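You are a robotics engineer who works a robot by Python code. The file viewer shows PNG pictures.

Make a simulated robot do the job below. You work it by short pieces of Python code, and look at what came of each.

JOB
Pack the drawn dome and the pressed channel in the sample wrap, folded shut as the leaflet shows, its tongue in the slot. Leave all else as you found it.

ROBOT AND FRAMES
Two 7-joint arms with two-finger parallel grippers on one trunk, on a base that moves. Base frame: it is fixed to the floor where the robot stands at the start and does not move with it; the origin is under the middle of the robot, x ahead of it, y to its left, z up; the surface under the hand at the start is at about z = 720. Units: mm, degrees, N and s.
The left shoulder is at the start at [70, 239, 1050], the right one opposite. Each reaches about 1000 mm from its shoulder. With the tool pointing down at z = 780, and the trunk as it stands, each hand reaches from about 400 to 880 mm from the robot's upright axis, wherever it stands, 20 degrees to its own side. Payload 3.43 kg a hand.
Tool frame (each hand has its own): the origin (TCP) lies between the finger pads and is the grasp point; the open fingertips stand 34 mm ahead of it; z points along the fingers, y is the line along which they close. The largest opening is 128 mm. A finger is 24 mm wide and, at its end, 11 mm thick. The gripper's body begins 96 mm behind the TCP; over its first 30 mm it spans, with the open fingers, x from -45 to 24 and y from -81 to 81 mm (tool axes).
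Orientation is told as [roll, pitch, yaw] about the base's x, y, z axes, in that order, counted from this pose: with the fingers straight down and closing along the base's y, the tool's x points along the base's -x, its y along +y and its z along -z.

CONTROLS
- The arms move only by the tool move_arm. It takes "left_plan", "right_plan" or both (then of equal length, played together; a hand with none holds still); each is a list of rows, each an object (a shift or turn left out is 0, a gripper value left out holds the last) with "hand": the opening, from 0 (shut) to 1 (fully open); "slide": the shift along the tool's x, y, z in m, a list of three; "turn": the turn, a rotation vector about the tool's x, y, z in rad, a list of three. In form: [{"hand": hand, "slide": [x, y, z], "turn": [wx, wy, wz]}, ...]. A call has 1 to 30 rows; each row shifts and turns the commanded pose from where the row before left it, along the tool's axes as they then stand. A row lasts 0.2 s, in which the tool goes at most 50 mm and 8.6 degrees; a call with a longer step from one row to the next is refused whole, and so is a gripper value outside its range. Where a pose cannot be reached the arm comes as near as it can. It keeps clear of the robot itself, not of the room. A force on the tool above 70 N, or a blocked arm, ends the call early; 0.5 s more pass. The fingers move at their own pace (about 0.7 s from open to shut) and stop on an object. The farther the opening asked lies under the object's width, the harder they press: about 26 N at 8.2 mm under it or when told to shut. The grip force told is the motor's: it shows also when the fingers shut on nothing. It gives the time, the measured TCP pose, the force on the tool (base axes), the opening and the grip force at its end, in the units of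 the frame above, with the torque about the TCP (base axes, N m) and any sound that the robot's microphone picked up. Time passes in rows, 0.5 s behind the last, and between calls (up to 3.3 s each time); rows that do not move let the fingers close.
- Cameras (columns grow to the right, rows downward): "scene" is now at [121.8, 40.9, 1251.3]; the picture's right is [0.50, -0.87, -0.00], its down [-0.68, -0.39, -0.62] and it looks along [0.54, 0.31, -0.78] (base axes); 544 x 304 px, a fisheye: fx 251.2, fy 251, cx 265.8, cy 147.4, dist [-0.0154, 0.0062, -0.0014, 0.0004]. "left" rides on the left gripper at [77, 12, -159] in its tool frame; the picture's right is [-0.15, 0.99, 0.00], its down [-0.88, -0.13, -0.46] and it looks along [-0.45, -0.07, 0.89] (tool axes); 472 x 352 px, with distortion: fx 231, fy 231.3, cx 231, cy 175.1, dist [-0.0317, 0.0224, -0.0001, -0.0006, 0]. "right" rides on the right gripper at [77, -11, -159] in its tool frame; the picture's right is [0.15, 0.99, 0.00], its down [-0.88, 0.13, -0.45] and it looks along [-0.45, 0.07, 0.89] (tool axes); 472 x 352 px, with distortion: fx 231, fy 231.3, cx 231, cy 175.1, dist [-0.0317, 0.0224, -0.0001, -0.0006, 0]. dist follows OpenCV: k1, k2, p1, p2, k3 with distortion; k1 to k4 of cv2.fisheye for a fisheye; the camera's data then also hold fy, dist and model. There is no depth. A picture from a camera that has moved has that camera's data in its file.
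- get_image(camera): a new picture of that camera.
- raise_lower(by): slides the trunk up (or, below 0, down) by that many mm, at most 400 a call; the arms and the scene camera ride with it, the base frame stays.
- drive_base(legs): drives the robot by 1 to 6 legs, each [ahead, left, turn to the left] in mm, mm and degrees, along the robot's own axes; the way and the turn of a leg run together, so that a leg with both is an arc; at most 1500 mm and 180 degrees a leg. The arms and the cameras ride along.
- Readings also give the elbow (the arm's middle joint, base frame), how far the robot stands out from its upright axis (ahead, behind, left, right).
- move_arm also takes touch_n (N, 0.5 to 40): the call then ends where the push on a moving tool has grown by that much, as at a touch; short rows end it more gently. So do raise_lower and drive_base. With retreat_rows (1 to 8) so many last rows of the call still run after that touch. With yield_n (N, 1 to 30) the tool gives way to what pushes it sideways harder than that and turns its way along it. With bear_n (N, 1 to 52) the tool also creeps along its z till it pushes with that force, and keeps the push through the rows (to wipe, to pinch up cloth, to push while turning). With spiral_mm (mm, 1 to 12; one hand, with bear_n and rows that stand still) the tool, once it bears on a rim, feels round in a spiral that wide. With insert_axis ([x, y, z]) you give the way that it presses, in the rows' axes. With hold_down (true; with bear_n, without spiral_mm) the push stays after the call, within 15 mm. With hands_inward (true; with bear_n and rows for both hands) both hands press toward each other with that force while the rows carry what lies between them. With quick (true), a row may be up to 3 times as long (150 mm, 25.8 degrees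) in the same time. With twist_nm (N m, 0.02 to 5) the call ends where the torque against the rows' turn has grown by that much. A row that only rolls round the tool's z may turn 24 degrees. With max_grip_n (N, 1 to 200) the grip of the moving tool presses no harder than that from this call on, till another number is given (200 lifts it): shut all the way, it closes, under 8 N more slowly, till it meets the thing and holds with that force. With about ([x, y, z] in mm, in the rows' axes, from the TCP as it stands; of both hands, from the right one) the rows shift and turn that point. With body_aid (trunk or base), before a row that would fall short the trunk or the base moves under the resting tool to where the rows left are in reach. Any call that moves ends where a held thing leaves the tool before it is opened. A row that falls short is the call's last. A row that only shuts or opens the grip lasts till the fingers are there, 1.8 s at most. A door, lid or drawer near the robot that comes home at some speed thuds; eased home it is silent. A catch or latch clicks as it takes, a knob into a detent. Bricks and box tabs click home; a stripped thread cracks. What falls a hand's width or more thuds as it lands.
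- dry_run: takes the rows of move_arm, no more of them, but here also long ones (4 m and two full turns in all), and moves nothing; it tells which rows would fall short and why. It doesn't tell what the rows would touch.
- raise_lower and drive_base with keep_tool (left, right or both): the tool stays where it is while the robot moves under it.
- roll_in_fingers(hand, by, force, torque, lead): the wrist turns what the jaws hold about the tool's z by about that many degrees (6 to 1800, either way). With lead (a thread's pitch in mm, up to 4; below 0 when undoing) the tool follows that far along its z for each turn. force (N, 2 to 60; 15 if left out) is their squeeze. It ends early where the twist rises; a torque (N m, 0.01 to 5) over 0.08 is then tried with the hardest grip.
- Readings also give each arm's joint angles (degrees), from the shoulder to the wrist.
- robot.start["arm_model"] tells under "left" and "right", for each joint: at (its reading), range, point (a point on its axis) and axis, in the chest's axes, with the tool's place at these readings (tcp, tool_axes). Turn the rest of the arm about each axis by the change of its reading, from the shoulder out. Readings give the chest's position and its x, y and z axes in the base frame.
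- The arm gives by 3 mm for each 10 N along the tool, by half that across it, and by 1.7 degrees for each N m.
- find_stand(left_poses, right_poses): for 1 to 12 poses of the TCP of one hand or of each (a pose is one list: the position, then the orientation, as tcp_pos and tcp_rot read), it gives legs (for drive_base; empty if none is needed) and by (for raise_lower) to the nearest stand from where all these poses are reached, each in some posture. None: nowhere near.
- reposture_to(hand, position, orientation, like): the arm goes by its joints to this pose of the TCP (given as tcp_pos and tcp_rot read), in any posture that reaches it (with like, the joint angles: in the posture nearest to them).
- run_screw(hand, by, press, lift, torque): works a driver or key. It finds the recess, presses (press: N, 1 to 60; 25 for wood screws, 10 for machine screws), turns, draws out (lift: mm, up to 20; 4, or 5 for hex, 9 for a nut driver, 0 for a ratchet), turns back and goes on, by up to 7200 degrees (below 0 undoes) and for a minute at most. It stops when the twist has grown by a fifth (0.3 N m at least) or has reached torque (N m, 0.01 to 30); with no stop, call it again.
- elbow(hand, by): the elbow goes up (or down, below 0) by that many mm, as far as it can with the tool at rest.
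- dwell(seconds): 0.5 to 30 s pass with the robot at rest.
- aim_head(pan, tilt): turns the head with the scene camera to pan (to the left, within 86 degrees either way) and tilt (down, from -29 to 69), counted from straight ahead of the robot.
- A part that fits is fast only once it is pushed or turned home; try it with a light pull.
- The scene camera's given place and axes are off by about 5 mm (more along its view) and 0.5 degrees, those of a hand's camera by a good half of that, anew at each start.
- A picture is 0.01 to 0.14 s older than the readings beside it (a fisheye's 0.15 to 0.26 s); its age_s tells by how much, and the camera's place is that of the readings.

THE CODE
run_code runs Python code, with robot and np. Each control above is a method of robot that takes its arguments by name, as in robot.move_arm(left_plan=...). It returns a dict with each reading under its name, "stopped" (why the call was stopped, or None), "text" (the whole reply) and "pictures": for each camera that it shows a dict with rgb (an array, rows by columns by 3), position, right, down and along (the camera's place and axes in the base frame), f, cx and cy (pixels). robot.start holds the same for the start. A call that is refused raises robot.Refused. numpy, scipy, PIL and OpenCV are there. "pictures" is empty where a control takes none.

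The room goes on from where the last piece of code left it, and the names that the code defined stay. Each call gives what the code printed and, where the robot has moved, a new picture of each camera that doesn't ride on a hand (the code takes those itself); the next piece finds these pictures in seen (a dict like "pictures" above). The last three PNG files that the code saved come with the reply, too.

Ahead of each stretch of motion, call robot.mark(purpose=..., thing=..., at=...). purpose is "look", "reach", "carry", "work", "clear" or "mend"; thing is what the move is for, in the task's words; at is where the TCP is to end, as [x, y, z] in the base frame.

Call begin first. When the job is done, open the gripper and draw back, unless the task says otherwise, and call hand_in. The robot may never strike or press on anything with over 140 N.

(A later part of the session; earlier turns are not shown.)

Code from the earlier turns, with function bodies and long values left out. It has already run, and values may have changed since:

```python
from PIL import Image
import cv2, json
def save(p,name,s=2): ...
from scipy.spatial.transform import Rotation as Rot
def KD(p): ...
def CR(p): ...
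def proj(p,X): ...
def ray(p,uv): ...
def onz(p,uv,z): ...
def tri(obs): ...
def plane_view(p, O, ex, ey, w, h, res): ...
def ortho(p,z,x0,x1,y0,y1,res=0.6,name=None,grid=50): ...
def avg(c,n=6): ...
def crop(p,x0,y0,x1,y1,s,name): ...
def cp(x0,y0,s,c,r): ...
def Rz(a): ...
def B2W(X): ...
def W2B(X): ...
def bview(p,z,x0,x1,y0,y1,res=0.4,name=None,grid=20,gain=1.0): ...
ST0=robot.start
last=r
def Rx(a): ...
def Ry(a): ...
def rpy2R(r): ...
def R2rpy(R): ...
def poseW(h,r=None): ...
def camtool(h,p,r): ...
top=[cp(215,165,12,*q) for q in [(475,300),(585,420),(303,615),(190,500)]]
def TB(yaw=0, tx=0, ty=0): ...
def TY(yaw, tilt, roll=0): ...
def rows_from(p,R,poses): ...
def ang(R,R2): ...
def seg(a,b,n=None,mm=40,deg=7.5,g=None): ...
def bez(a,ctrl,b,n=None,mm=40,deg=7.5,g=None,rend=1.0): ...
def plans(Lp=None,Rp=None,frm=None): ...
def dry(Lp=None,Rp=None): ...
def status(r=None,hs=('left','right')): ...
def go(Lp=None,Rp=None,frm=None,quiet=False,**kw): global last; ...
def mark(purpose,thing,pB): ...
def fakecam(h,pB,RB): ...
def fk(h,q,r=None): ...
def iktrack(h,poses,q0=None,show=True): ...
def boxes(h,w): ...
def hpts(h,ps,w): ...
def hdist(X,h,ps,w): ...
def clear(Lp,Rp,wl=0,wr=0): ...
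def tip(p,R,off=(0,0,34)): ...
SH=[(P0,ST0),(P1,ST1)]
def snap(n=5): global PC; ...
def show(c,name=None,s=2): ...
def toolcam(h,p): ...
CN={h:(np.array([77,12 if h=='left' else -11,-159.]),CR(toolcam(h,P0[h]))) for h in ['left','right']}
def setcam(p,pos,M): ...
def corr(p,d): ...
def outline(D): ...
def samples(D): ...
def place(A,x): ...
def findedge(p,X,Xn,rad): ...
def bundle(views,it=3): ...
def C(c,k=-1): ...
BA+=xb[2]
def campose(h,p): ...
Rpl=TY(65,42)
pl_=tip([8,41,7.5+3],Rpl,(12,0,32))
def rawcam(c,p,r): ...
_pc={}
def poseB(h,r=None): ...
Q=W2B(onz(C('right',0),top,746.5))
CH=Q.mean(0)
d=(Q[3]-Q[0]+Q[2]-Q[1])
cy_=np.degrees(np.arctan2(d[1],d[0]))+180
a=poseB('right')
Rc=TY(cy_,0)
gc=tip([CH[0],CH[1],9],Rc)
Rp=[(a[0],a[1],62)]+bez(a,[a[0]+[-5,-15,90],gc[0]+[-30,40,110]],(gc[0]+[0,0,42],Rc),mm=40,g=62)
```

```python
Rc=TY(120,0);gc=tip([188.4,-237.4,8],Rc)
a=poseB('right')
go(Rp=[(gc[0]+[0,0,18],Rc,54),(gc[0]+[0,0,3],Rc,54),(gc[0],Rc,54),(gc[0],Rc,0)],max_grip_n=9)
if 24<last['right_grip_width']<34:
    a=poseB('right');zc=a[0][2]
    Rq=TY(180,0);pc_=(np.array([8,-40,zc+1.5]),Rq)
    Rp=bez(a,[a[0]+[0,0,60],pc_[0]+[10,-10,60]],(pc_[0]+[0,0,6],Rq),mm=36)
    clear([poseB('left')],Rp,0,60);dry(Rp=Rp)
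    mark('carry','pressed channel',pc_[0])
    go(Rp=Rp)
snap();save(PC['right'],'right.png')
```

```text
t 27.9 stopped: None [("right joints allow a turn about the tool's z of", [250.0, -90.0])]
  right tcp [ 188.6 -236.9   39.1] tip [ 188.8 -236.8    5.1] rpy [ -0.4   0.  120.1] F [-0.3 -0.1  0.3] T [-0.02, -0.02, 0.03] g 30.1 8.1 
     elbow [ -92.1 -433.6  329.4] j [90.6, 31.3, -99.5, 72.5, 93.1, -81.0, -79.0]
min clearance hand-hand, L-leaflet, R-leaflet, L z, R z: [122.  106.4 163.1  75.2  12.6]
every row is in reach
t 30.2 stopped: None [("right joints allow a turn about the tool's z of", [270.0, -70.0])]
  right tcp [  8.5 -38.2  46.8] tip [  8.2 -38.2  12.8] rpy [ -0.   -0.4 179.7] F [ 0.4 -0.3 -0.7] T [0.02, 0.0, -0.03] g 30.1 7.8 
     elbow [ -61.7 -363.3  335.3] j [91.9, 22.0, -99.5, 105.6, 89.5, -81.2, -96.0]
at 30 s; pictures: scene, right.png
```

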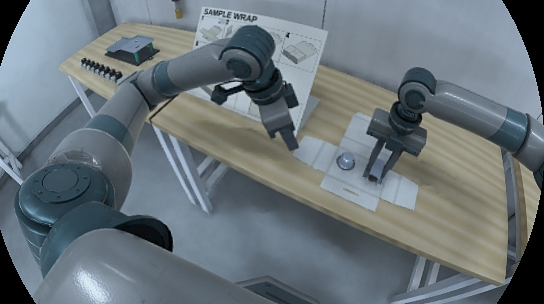

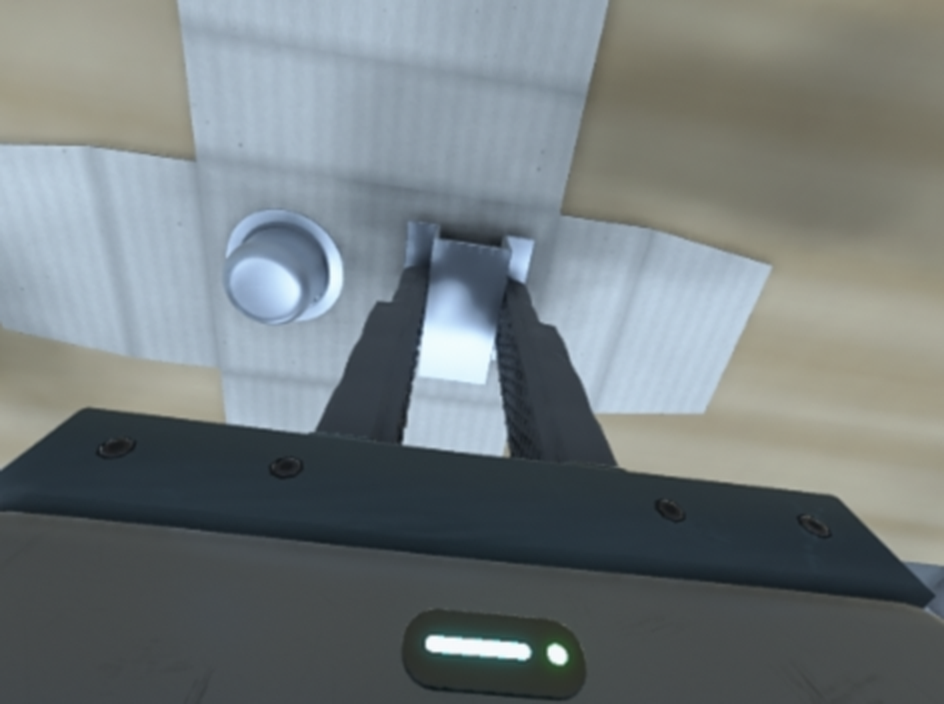

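```python
CMD={h:poseB(h) for h in ('left','right')}
def mv(Lp=None,Rp=None,quiet=False,**kw):
    r=go(Lp,Rp,frm=CMD,quiet=quiet,**kw)
    for h,pl in (('left',Lp),('right',Rp)):
        if not pl: continue
        m=poseB(h)
        if r['stopped'] or 'bear_n' in kw or 'yield_n' in kw:
            if 'bear_n' in kw or 'yield_n' in kw: CMD[h]=m
            else:
                ch=[CMD[h]]+list(pl);c=[CMD[h]]+[s for i in range(len(pl)) for s in seg(ch[i],ch[i+1],n=40)]
                k=int(np.argmin([np.linalg.norm(s[0]-m[0]) for s in c]));CMD[h]=(c[k][0],c[k][1])
        else: CMD[h]=(np.array(pl[-1][0],float),pl[-1][1])
        if not quiet: print('    ',h,'meas-cmd',m[0]-CMD[h][0],np.degrees(Rot.from_matrix(m[1]@CMD[h][1].T).as_rotvec()))
    return r
a=CMD['right']
pl=[(np.array([8,-40,42.]),Rq),(np.array([8,-40,40.5]),Rq),(np.array([8,-40,40.5]),Rq),(np.array([8,-40,40.5]),Rq,50)]
mv(Rp=pl)
snap();bview(C('right'),1.5,-100,100,-200,120,0.3,'a.png',grid=10);
```

```text
t 31.2 stopped: None [('left_mean force', [-0.15, -0.13, 0.13]), ('right_mean force', [0.26, 0.36, 0.47]), ("right joints allow a turn about the tool's z of", [270.0, -70.0])]
  right tcp [  9.2 -40.4  39.6] tip [  9.3 -40.5   5.6] rpy [   0.2    0.1 -179.8] F [-0.1 -0.7  0. ] T [0.01, -0.03, -0.04] g 49.7 0.3 
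     elbow [ -65.5 -366.7  335.6] j [91.4, 22.1, -99.9, 105.9, 88.3, -80.8, -96.1]
     right meas-cmd [ 1.2 -0.4 -0.9] [-0.2 -0.1  0.2]
at 31 s; pictures: scene, a.png
```

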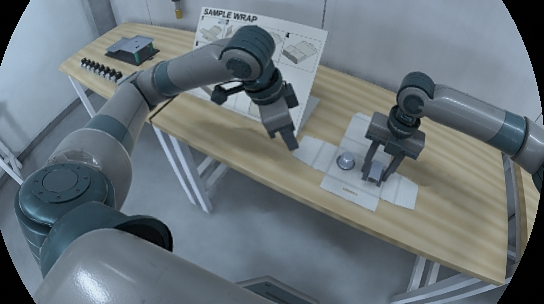

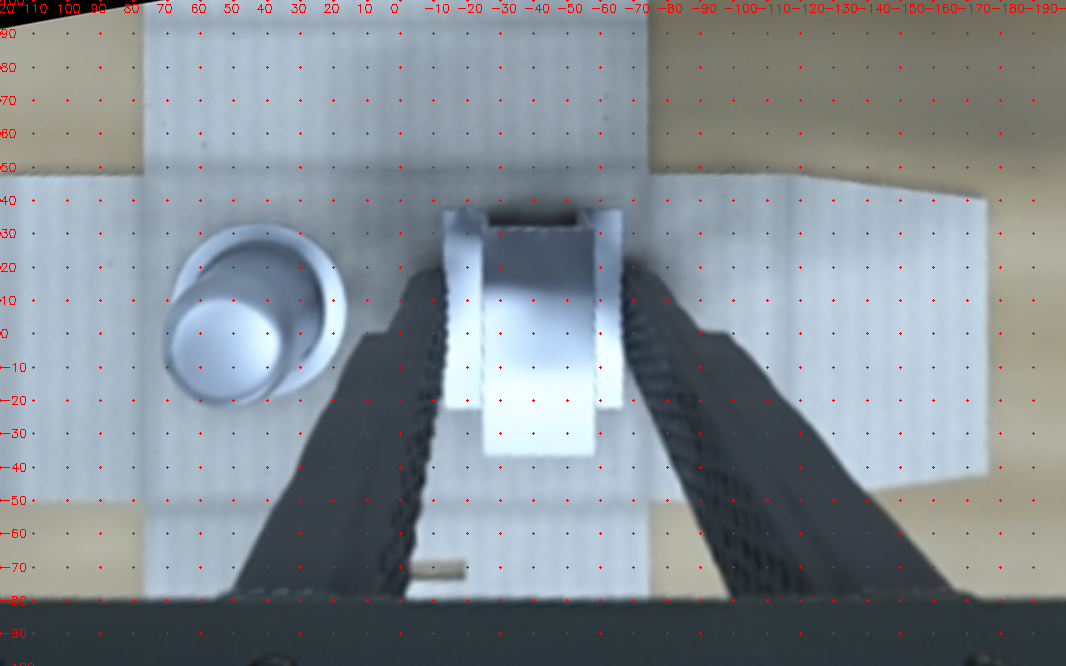

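```python
W=95
def side_pt(a,b,r,sg,X,off=0.):
    a=np.radians(a);t=a+np.radians(b)
    return np.array([X,YC+sg*(76+42.2*np.cos(a)+r*np.cos(t)+off*np.sin(t)),1+42.2*np.sin(a)+r*np.sin(t)-off*np.cos(t)])
YC=1.0
def rpad(p,tilt): return tip(p,TB(180,0,tilt),(0,W/2,34))
Rh=TY(-40,22);hl=tip([-39,58,1.5],Rh,(12,0,34))
test=[rpad([-10,-184,0],2),rpad(side_pt(0,60,60,-1,-10),10),rpad(side_pt(0,115,45,-1,-10),25),rpad(side_pt(60,100,45,-1,-10),25),rpad(side_pt(110,85,45,-1,-10),25)]
for t in test: clear([hl],[t],0,W)
iktrack('right',test);iktrack('left',[hl])
a=CMD['right'];e0=rpad([-12,-184,4],2)
Rp=[(a[0]+[0,0,30],a[1],50)]+bez((a[0]+[0,0,30],a[1]),[a[0]+[0,-30,60],e0[0]+[0,0,65]],e0,mm=30,g=W)
Lp=bez(CMD['left'],[hl[0]+[-20,20,50]],(hl[0]+[0,0,4],Rh),n=len(Rp)-2);Lp=[CMD['left']]*2+Lp
clear(Lp,Rp,0,W);dry(Lp,Rp)
for q in Rp: print(q[0]+q[1]@[0,-W/2-11,34])
```

```text
min clearance hand-hand, L-leaflet, R-leaflet, L z, R z: [ 63.   98.4 264.1   1.5  -0.4]
min clearance hand-hand, L-leaflet, R-leaflet, L z, R z: [ 68.1  98.4 242.9   1.5  50.9]
min clearance hand-hand, L-leaflet, R-leaflet, L z, R z: [ 57.9  98.4 204.7   1.5  36.7]
min clearance hand-hand, L-leaflet, R-leaflet, L z, R z: [ 27.2  98.4 163.7   1.5  47.9]
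min clearance hand-hand, L-leaflet, R-leaflet, L z, R z: [  8.   98.4 125.7   1.5  23.9]
right err 0.0 0.0 q [  91.   36. -101.  114.   87.  -78. -101.] elbow [-107. -465.  330.] wrist [ -10. -146.  271.]
right err 0.0 0.0 q [  94.   37.  -95.  115.   93.  -76. -102.] elbow [-111. -470.  349.] wrist [ -10. -147.  327.]
right err 0.0 0.0 q [  88.   40.  -91.  116.   94.  -65. -106.] elbow [-123. -488.  315.] wrist [ -10. -169.  307.]
right err 0.0 0.0 q [  89.   34.  -90.  114.   93.  -65. -101.] elbow [ -99. -451.  322.] wrist [ -10. -125.  318.]
right err 0.0 0.0 q [ 87.  29. -92. 112.  90. -63. -98.] elbow [ -83. -418.  308.] wrist [-10. -88. 294.]
left err 0.0 0.0 q [  54.   29.  -61.  130.   54. -101.   43.] elbow [-148.  421.  117.] wrist [-108.  116.  256.]
min clearance hand-hand, L-leaflet, R-leaflet, L z, R z: [ 61.9  99.8 166.4   5.5   3.6]
every row is in reach
[ 8.  18.5 36.5]
[ 5.8 -3.9 51.9]
[  0.6 -29.9  58.2]
[ -5.7 -55.5  53.1]
[-10.5 -73.2  34. ]
[-12.  -78.1   7.7]
at 31 s; pictures: scene
```

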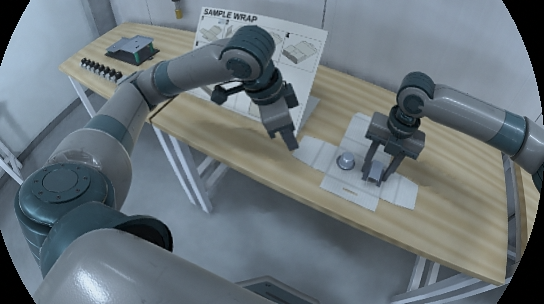

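```python
Rh=TY(-42,26);hl=tip([-39,58,1.5],Rh,(12,0,34))
e0=rpad([-6,-184,5],2)
Rp=[(a[0]+[0,0,32],a[1],50)]+bez((a[0]+[0,0,32],a[1]),[a[0]+[0,-30,60],e0[0]+[0,0,65]],e0,mm=27,g=W)
Lp=bez(CMD['left'],[hl[0]+[-20,20,50]],(hl[0]+[0,0,4],Rh),n=len(Rp)-2);Lp=[CMD['left']]*2+Lp
mark('reach','right side flap of the sample wrap',e0[0])
mv(Lp,Rp,max_grip_n=200)
mark('work','hold the sample wrap down',hl[0])
mv(Lp=seg(CMD['left'],(hl[0]+[0,0,-6],Rh),n=5),touch_n=7)
snap();save(PC['left'],'left.png');save(PC['right'],'right.png')
p,R=poseB('left');print(p+R@[12,0,34])
```

```text
t 33.2 stopped: None [("left joints allow a turn about the tool's z of", [270.0, -140.0]), ("right joints allow a turn about the tool's z of", [270.0, -70.0])]
  left tcp [-43.3  61.   39. ] tip [-32.3  51.1   8.4] rpy [ -0.  -25.9 -41.9] F [ 0.5  0.8 -0.3] T [0.0, 0.01, -0.01] g 0.0 19.1 
     elbow [-152.   444.5  126.5] j [55.5, 31.4, -63.4, 132.9, 52.7, -95.8, 43.4]
  right tcp [  -4.8 -139.2   42.8] tip [  -4.8 -138.3    8.8] rpy [  -1.5    0.  -179.9] F [0.4 0.2 0. ] T [0.02, 0.02, 0.03] g 95.1 0.1 
     elbow [-107.8 -463.6  332.9] j [91.6, 36.3, -100.4, 114.4, 87.2, -79.3, -101.8]
     left meas-cmd [-1.2  0.2 -2.3] [0.  0.1 0.1]
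     right meas-cmd [ 1.2 -1.5  2.2] [-0.5 -0.   0.1]
t 34.7 stopped: stopped in row 5 (left hand): the force on the tool changed by as much as was asked; the commanded pose now lies on the row's line, as far along as the tool got [("left joints allow a turn about the tool's z of", [270.0, -140.0]), ('stopped in row 5 (left hand)', "the force on the tool changed by as much as was asked; the commanded pose now lies on the row's line, as far along as the tool got")]
  left tcp [-44.1  61.8  37.6] tip [-33.   51.8   7. ] rpy [ -0.1 -25.9 -41.8] F [-0.   0.3  0.6] T [-0.05, -0.0, 0.01] g 0.0 18.8 
     elbow [-152.8  442.   124.3] j [55.3, 31.4, -63.5, 132.6, 52.4, -95.5, 43.2]
     left meas-cmd [-2.  1.  0.] [-0.   0.1  0.1]
[-41.1  59.    1.8]
at 35 s; pictures: scene, left.png, right.png
```

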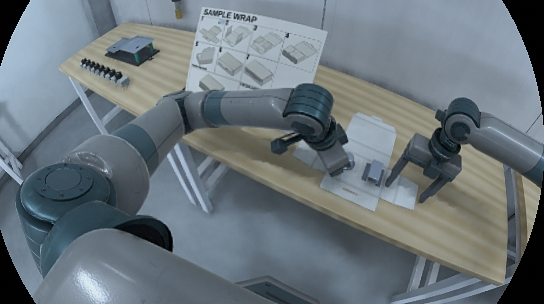

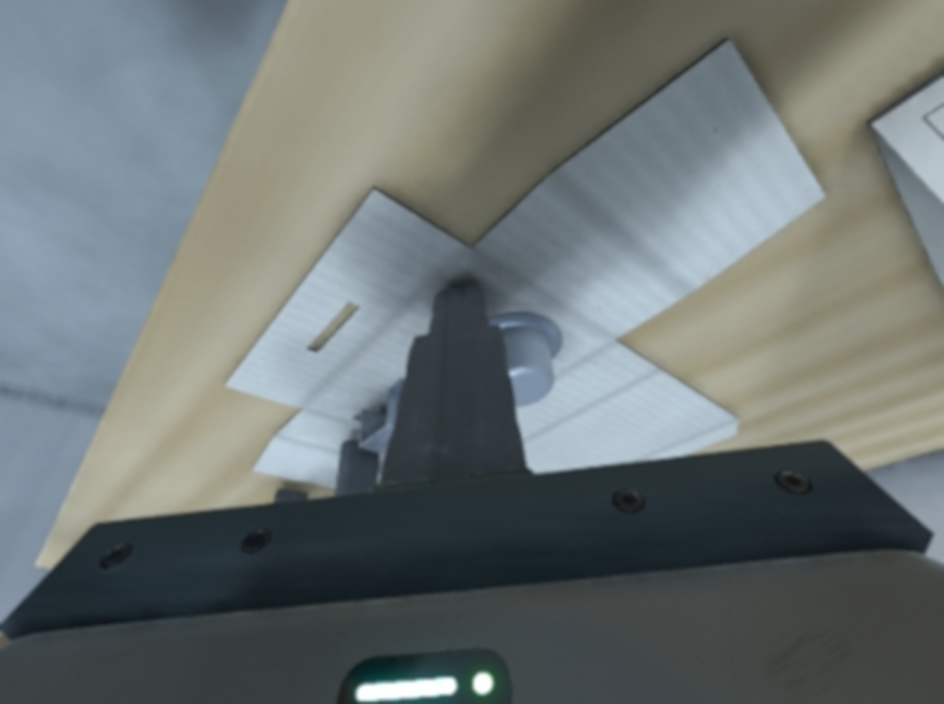

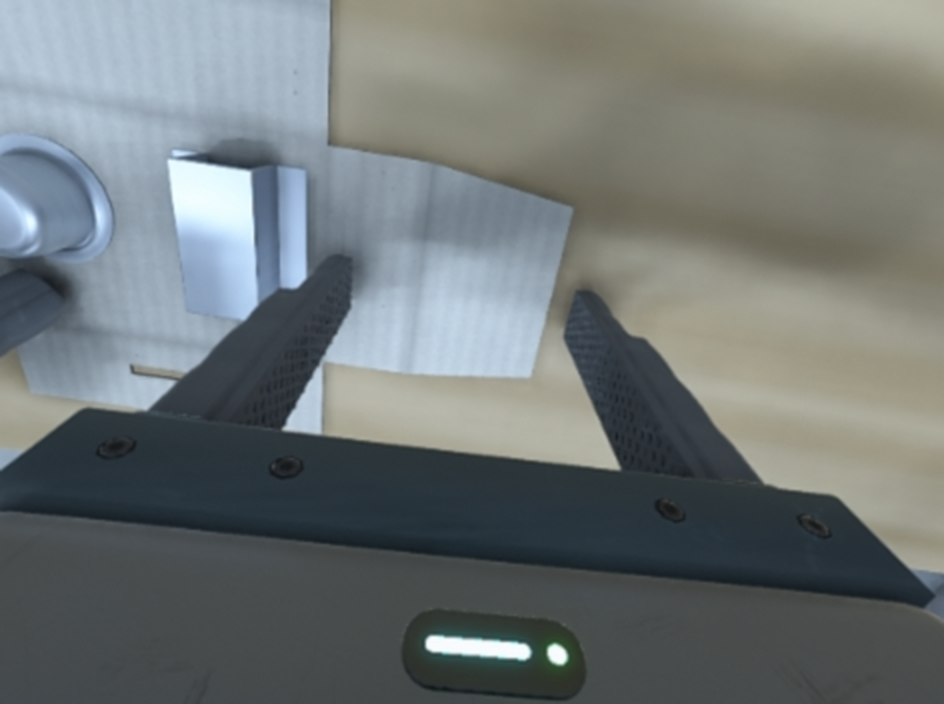

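```python
def sh(h,d,n=1,still=0):
    a=CMD[h];pl=seg(a,(a[0]+np.array(d,float),a[1]),n=n);return pl+[pl[-1]]*still
def mf(h): 
    f=last.get(h+'_mean force');return None if f is None else (Rz(-BA)@np.array(f)).round(2).tolist()
def status(r=None,hs=('left','right')):
    r=r or last
    ex_=[(k,r[k]) for k in r if k not in ST0 and k!='pictures' and 'allow a turn' not in k and 'mean force' not in k and 'stopped' not in k]
    print('t',r['time'],'stopped:',r['stopped'],ex_ or '')
    for h in ('left','right'):
        p,R=poseB(h)
        print(' ',h,'tcp',p,'tip',p+34*R[:,2],'F',Rz(-BA)@np.array(r[h+'_force']),'mean',mf(h),'T',(Rz(-BA)@np.array(r[h+'_wrist_torque'])).round(2).tolist(),'g',r[h+'_grip_width'],r[h+'_grasp_force'])
        if h in hs: print('     rpy',R2rpy(R),'elbow',W2B(r[h+'_elbow']).round(),'j',np.round(r[h+'_joint angles']))
def tp(h,off): p,R=poseB(h);return p+R@np.array(off,float)
mark('reach','right side flap of the sample wrap',e0[0]+[0,3,-7])
e1=rpad([-6,-180,-2.0],2.4)
Rp=seg(CMD['right'],e1,n=3);Rp+=[Rp[-1]]*3
mv(sh('left',[0,0,-3.5],2),Rp)
print(tp('right',(0,W/2,34)),tp('right',(0,-W/2,34)))
```

```text
t 36.3 stopped: None 
  left tcp [-42.9  60.8  37.7] tip [-31.7  50.9   7.2] F [-1.   2.   8.8] mean [-0.23, 1.58, 8.79] T [0.01, -0.03, 0.02] g 0.0 19.4
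     rpy [  0.1 -26.2 -41.9] elbow [-155.  443.  126.] j [ 55.  32. -64. 133.  52. -95.  43.]
  right tcp [  -5.3 -135.5   35.9] tip [  -5.1 -134.4    1.9] F [ 2. -1.  2.] mean [0.65, 0.1, 0.98] T [-0.19, -0.02, 0.09] g 95.1 0.2
     rpy [  -1.9    0.4 -179.7] elbow [-110. -462.  329.] j [  91.   36. -100.  114.   86.  -79. -101.]
     left meas-cmd [-0.8  0.1  3.6] [-0.1 -0.2  0.1]
     right meas-cmd [ 0.7 -1.6  2. ] [-0.5 -0.4  0.3]
[  -4.8 -181.9    0.3] [ -5.3 -86.9   3.5]
at 36 s; pictures: scene
```

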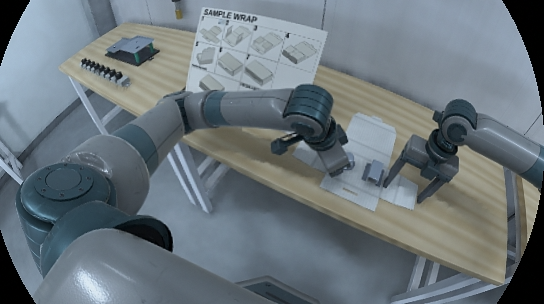

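```python
mark('work','fold the right side of the sample wrap',rpad(side_pt(0,60,60,-1,-6),10)[0])
mv(Rp=sh('right',[0,5.8,0],3,4))
print(tp('right',(0,W/2,34)))
snap();bview(C('right'),1.5,-70,70,-210,-50,0.2,'a.png',grid=10);
```

```text
t 37.7 stopped: None 
  left tcp [-42.9  60.7  37.7] tip [-31.7  50.8   7.2] F [-0.1  1.7  9. ] mean [-0.31, 2.02, 8.65] T [0.07, -0.04, 0.02] g 0.0 19.4
  right tcp [  -4.9 -130.5   36.9] tip [  -4.8 -129.5    2.9] F [ 0.  -2.2  2.1] mean [0.33, -3.3, 2.26] T [-0.26, 0.05, 0.01] g 95.8 1.5
     rpy [  -1.7    0.3 -179.8] elbow [-103. -458.  331.] j [  91.   35. -100.  114.   86.  -79. -101.]
     right meas-cmd [ 1.1 -2.3  2.9] [-0.7 -0.3  0.2]
[  -4.6 -177.     1.5]
at 38 s; pictures: scene, a.png
```

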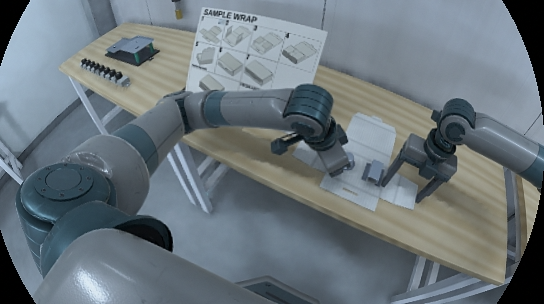

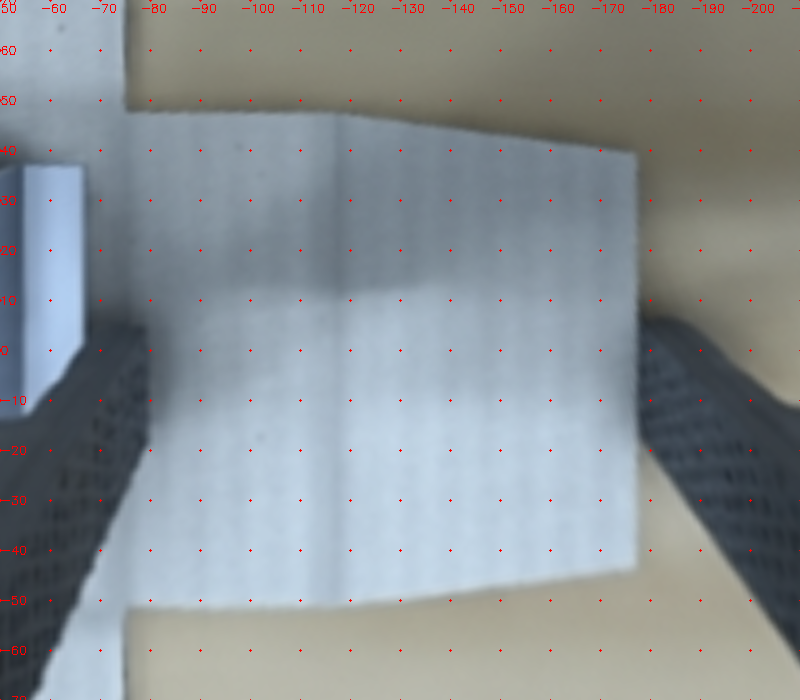

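```python
def cropg(p,x0,y0,x1,y1,s,g=0.6):
    im=(255*(p['rgb'][y0:y1,x0:x1]/255.)**g).astype(np.uint8);return cv2.resize(im,None,fx=s,fy=s,interpolation=cv2.INTER_CUBIC)
pr=avg('right',20);pl_=avg('left',20)
A=cropg(pr,0,120,60,180,10);B=cropg(pl_,200,125,260,185,10);Cc=cropg(SH[3][0]['right'],200,120,260,180,10);D=cropg(pr,270,130,330,190,10)
cam=C('right');p,R=poseB('left')
for x in (-12,12):
    for y in (-11,0,11):
        q=(proj(cam,B2W(p+R@[x,y,34]))[0]-[0,120]+.5)*10;cv2.drawMarker(A,(int(q[0]),int(q[1])),(255,0,0),0,8,1)
cam=C('left')
for y in (-11,0,11):
    q=(proj(cam,B2W(p+R@[12,y,34]))[0]-[200,125]+.5)*10;cv2.drawMarker(B,(int(q[0]),int(q[1])),(255,0,0),0,8,1)
cam=C('right',3);p,R=campose('right',SH[3][0]['right'])
for y in (-11,0,11):
    q=(proj(cam,B2W(p+R@[12,y,34]))[0]-[200,120]+.5)*10;cv2.drawMarker(Cc,(int(q[0]),int(q[1])),(255,0,0),0,8,1)
cam=C('right');p,R=poseB('right')
for x in (-12,12):
  for y in (47.9,58.9):
    q=(proj(cam,B2W(p+R@[x,y,34]))[0]-[270,130]+.5)*10;cv2.drawMarker(D,(int(q[0]),int(q[1])),(255,0,0),0,8,1)
Image.fromarray(np.vstack([np.hstack([A,B]),np.hstack([Cc,D])])).save('a.png')
```

```text
at 38 s; pictures: a.png
```

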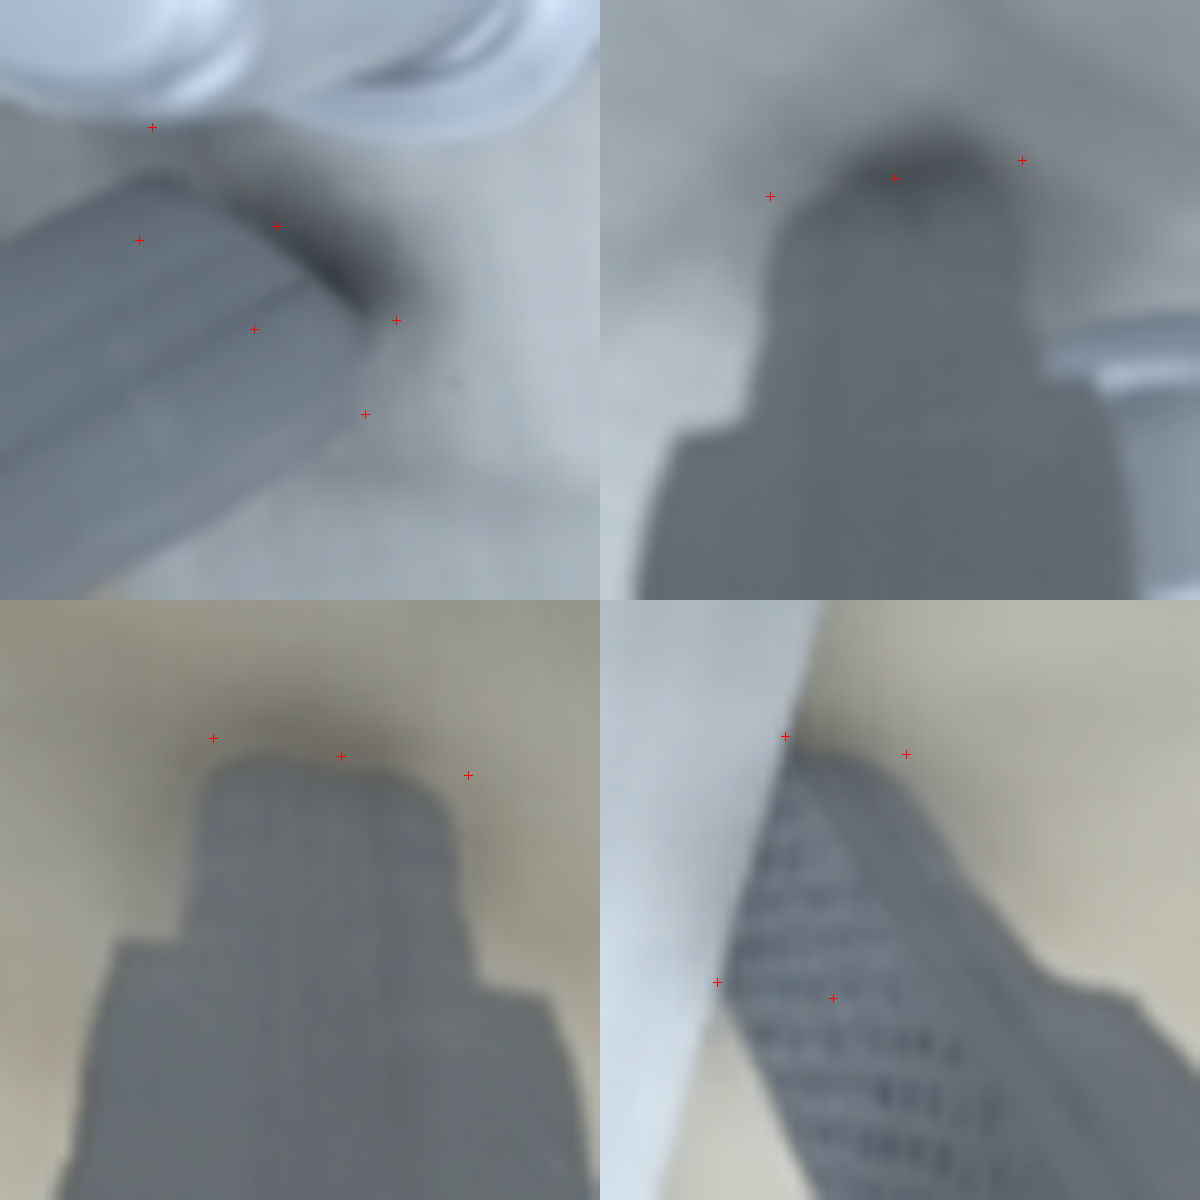

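```python
c0=CMD['right'][0]+CMD['right'][1]@[0,W/2,34];print(c0)
pl=[]
for b in (1,4,8,13,19,26):
    p=side_pt(0,b,60,-1,-6);p[1]+=2.5+min(b/8,1)*0.7;p[2]-=2.0
    pl.append(rpad(p,2.4+b*0.2))
mv(Rp=pl+[pl[-1]]*3)
print(tp('right',(0,W/2,34)))
snap();save(PC['right'],'right.png');crop(PC['scene'],300,120,460,230,6,'a.png')
```

```text
[  -6.  -174.2   -2. ]
t 39.6 stopped: None 
  left tcp [-42.9  60.8  37.8] tip [-31.7  50.8   7.3] F [0.6 0.9 9. ] mean [-0.4, 1.5, 8.69] T [0.05, -0.03, 0.02] g 0.0 19.0
  right tcp [  -5.2 -125.8   66.8] tip [  -5.1 -121.5   33.1] F [-0.9 -0.1  0.1] mean [-0.22, 0.39, 0.27] T [0.0, -0.02, 0.02] g 95.7 0.1
     rpy [  -7.3    0.1 -179.8] elbow [-115. -476.  339.] j [  92.   38.  -97.  115.   90.  -77. -103.]
     right meas-cmd [ 0.8 -0.5  1.5] [-0.3 -0.1  0.2]
[  -5.  -168.6   27.1]
at 40 s; pictures: scene, right.png, a.png
```

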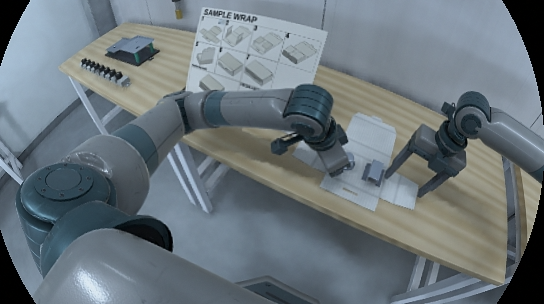

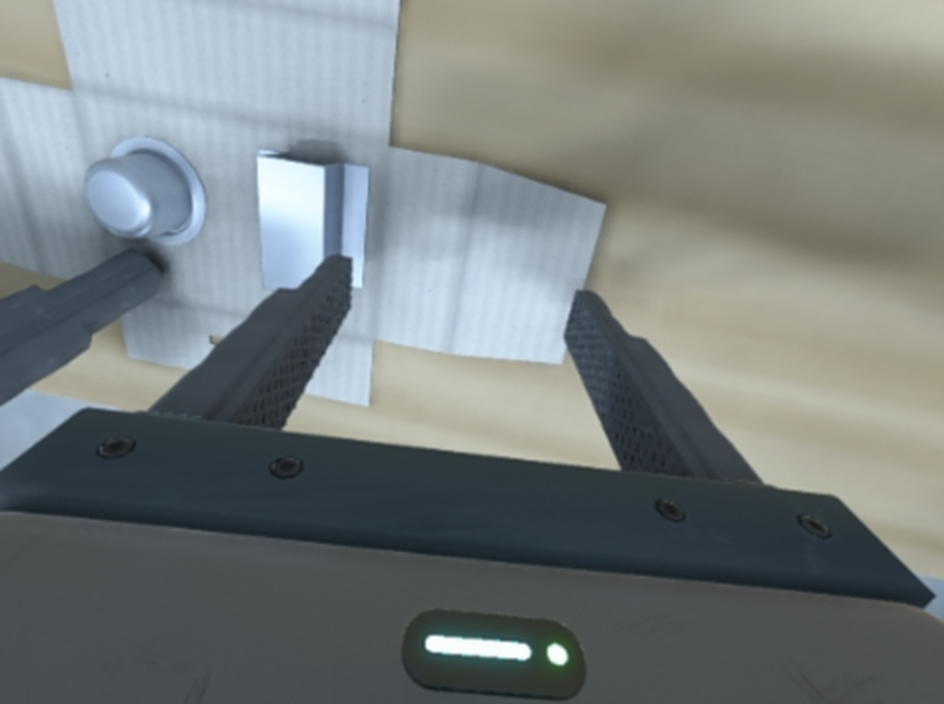

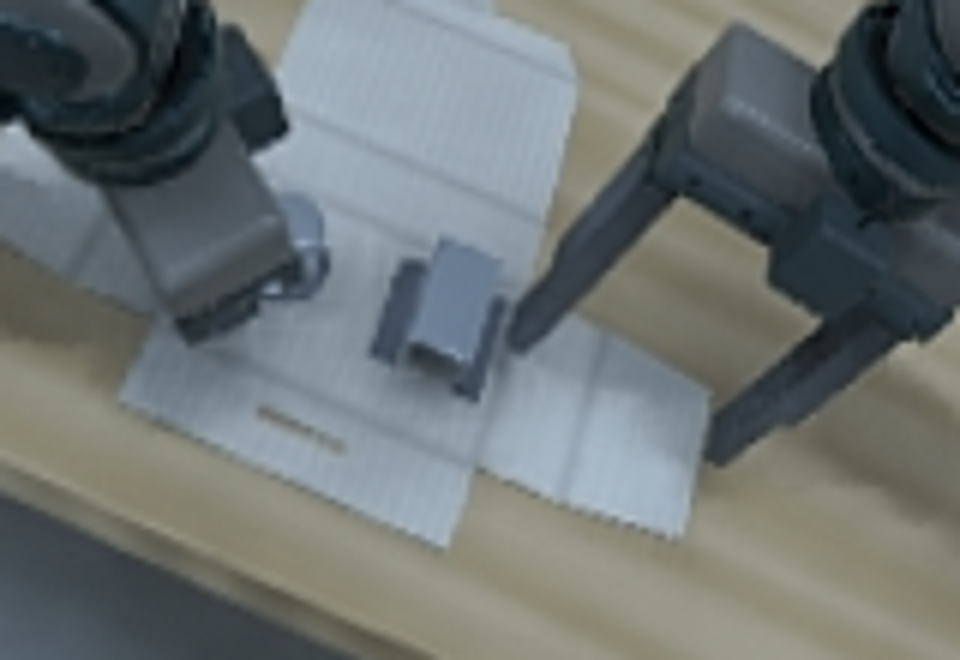

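```python
LE=(-12,0,34)
def redge(p,tilt): return tip(p,TY(90,tilt),LE)
e0=redge([-8,-181,3],-3)
Rp=bez(CMD['right'],[e0[0]+[0,0,25]],e0,n=11,g=0)
e1=redge([-8,-180.5,-2.8],-3)
Rp+=seg(e0,e1,n=2);Rp+=[Rp[-1]]*3
clear([poseB('left')],Rp,0,0)
mark('mend','right side flap of the sample wrap',e1[0])
mv(Rp=Rp);print(tp('right',LE))
snap();a=bview(C('right'),1.5,-70,70,-210,-50,0.25,grid=10);b=bview(C('scene'),1.5,-70,70,-210,-50,0.25,grid=10);Image.fromarray(np.hstack([a,b])).save('a.png')
```

```text
min clearance hand-hand, L-leaflet, R-leaflet, L z, R z: [ 87.2  98.8 272.    2.   -2.8]
t 42.9 stopped: None 
  left tcp [-42.9  60.8  37.8] tip [-31.7  50.8   7.3] F [-0.1  1.5  8.9] mean [-0.4, 1.12, 8.22] T [0.05, -0.01, 0.01] g 0.0 18.8
  right tcp [  -6.4 -190.5   35.1] tip [  -6.1 -192.5    1.2] F [1.6 1.6 3.1] mean [0.21, 0.47, 1.28] T [0.07, 0.03, 0.0] g 0.0 15.1
     rpy [-0.5  3.4 90.2] elbow [-125. -489.  331.] j [  91.   41. -101.  116.   84.  -84.  -15.]
     right meas-cmd [1.6 0.2 3.3] [-0.4 -0.5  0.3]
[  -6.1 -180.5    0.5]
at 43 s; pictures: scene, a.png
```

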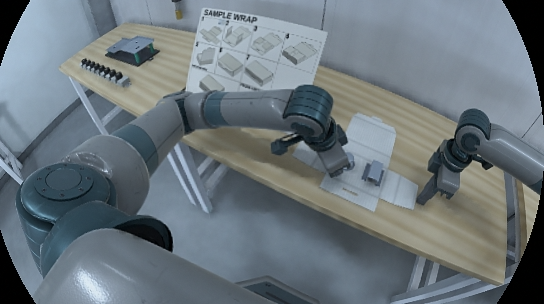

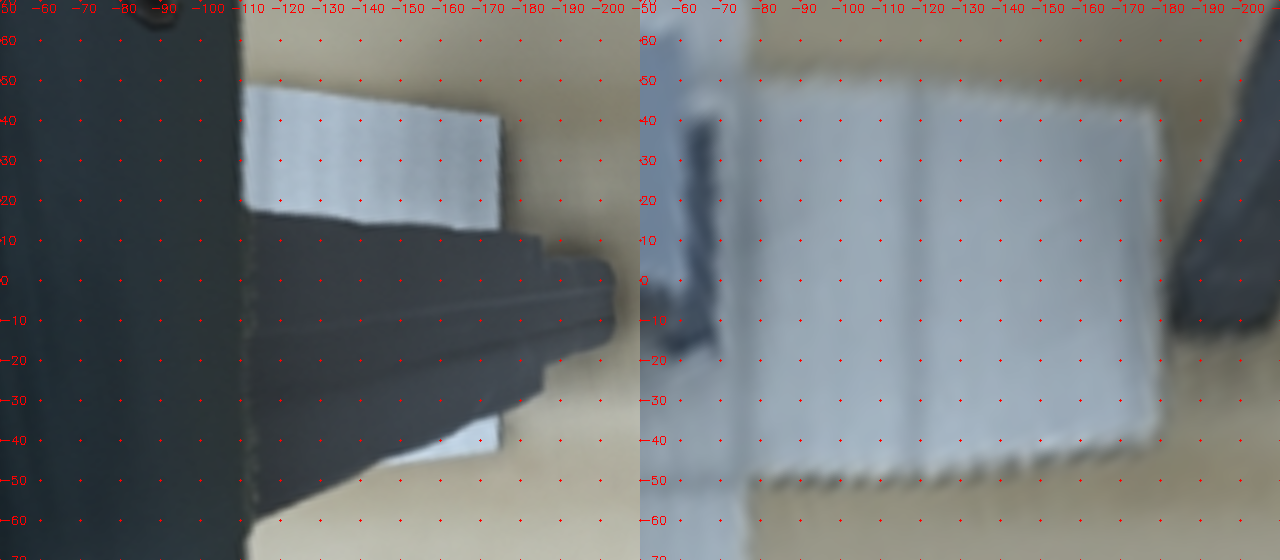

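```python
print(len(SH),[s[1]['time'] for s in SH])
ims=[bview(C('scene',k),1.5,-70,70,-200,-60,0.3,grid=10,gain=2) for k in (2,-2,-1)]
ims2=[bview(C('right',k),1.5,-70,70,-200,-60,0.3,grid=10,gain=1.3) for k in (-4,-2,-1)]
Image.fromarray(np.vstack([np.hstack(ims),np.hstack(ims2)])).save('a.png')
```

```text
14 [0.0, 1.8, 7.4, 9.9, 11.9, 16.0, 19.6, 24.7, 30.2, 31.2, 34.7, 37.7, 39.6, 42.9]
at 43 s; pictures: a.png
```

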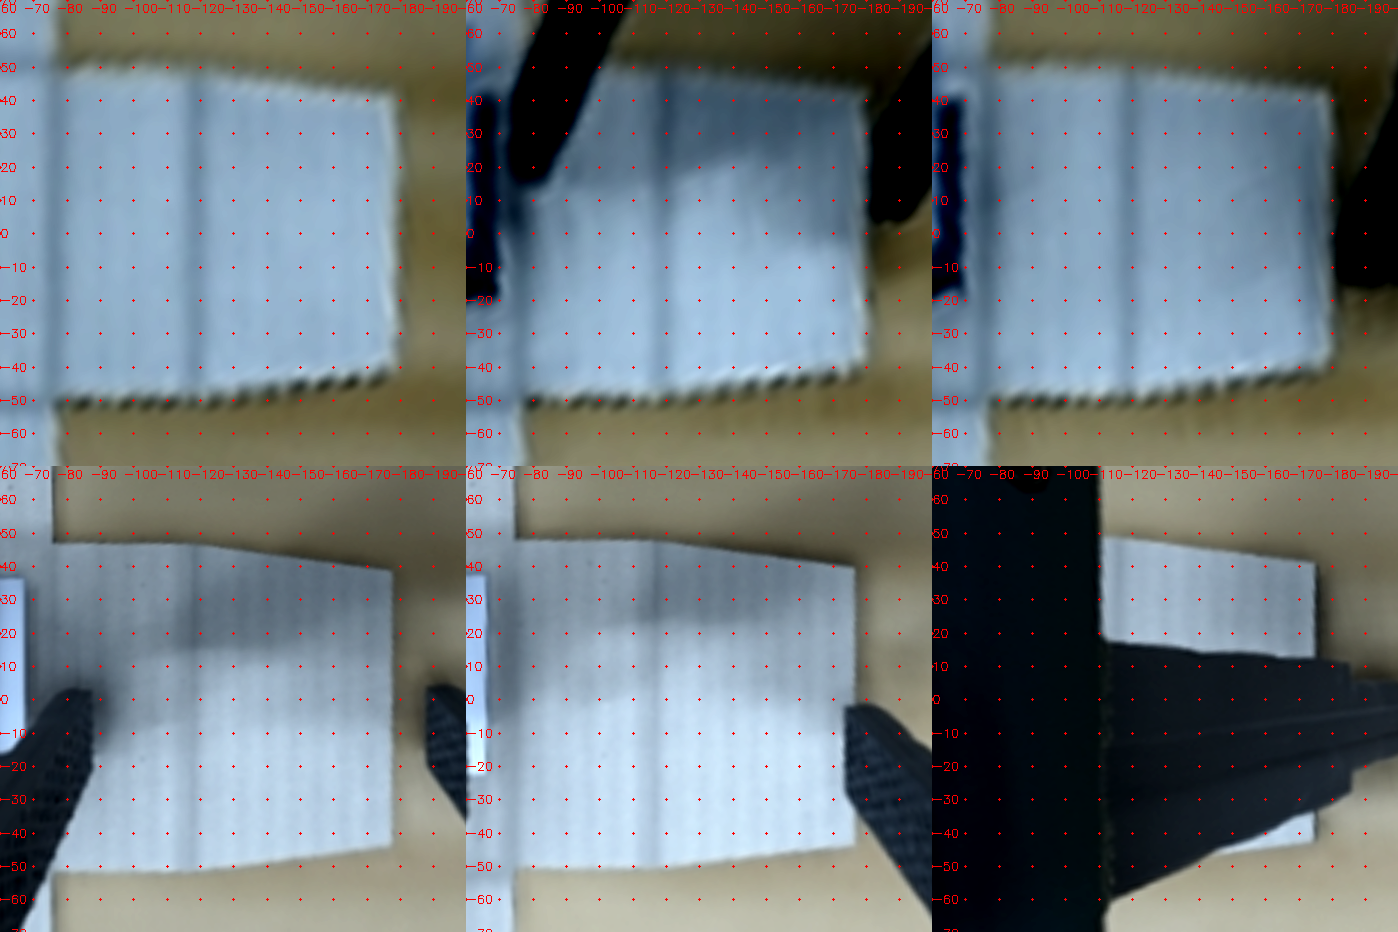

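```python
mark('work','fold the right side of the sample wrap',redge(side_pt(20,45,60,-1,-6),0)[0])
mv(Rp=sh('right',[0,4.2,0],3,4));print(tp('right',LE))
```

```text
t 44.4 stopped: None 
  left tcp [-42.9  60.6  37.7] tip [-31.7  50.6   7.2] F [-0.5  2.1  8.3] mean [0.03, 1.83, 8.63] T [0.02, 0.0, 0.0] g 0.0 18.8
  right tcp [  -7.5 -188.1   34.3] tip [  -7.2 -190.2    0.3] F [ 1.3 -2.7  3. ] mean [0.76, -2.67, 2.75] T [-0.05, -0.04, -0.01] g 0.0 15.6
     rpy [-0.5  3.5 90.3] elbow [-123. -487.  329.] j [  91.   40. -101.  116.   84.  -84.  -14.]
     right meas-cmd [ 0.5 -1.6  2.5] [-0.5 -0.5  0.3]
[  -7.2 -178.2   -0.4]
at 44 s; pictures: scene
```

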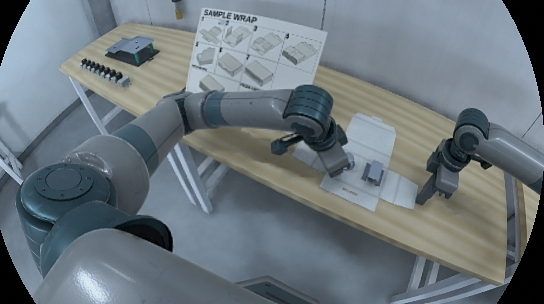

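```python
pl=[redge([-8,y,z],t) for y,z,t in [(-175.7,-1.6,-3),(-175.3,0.5,-2.5),(-175.0,3.5,-2),(-174.6,7,-1),(-174.1,10.5,0)]]
mv(Rp=pl+[pl[-1]]*3);print(tp('right',LE))
snap();a=bview(C('right'),1.5,-70,70,-210,-50,0.25,grid=10);b=bview(C('scene'),1.5,-70,70,-210,-50,0.25,grid=10);Image.fromarray(np.hstack([a,b])).save('a.png')
```

```text
t 46.1 stopped: None 
  left tcp [-42.9  60.6  37.8] tip [-31.7  50.7   7.3] F [-0.1  1.7  9.3] mean [-0.3, 2.24, 8.72] T [0.02, -0.03, 0.02] g 0.0 19.4
  right tcp [  -6.8 -188.7   46.4] tip [  -6.7 -189.    12.4] F [ 1.3 -2.6  0.2] mean [-0.18, -2.4, 0.37] T [-0.09, -0.03, 0.0] g 0.0 14.3
     rpy [-0.3  0.7 90.3] elbow [-130. -500.  331.] j [ 91.  42. -99. 116.  86. -83. -16.]
     right meas-cmd [ 1.2 -2.6  1.9] [-0.7 -0.3  0.3]
[  -6.7 -177.    12.2]
at 46 s; pictures: scene, a.png
```

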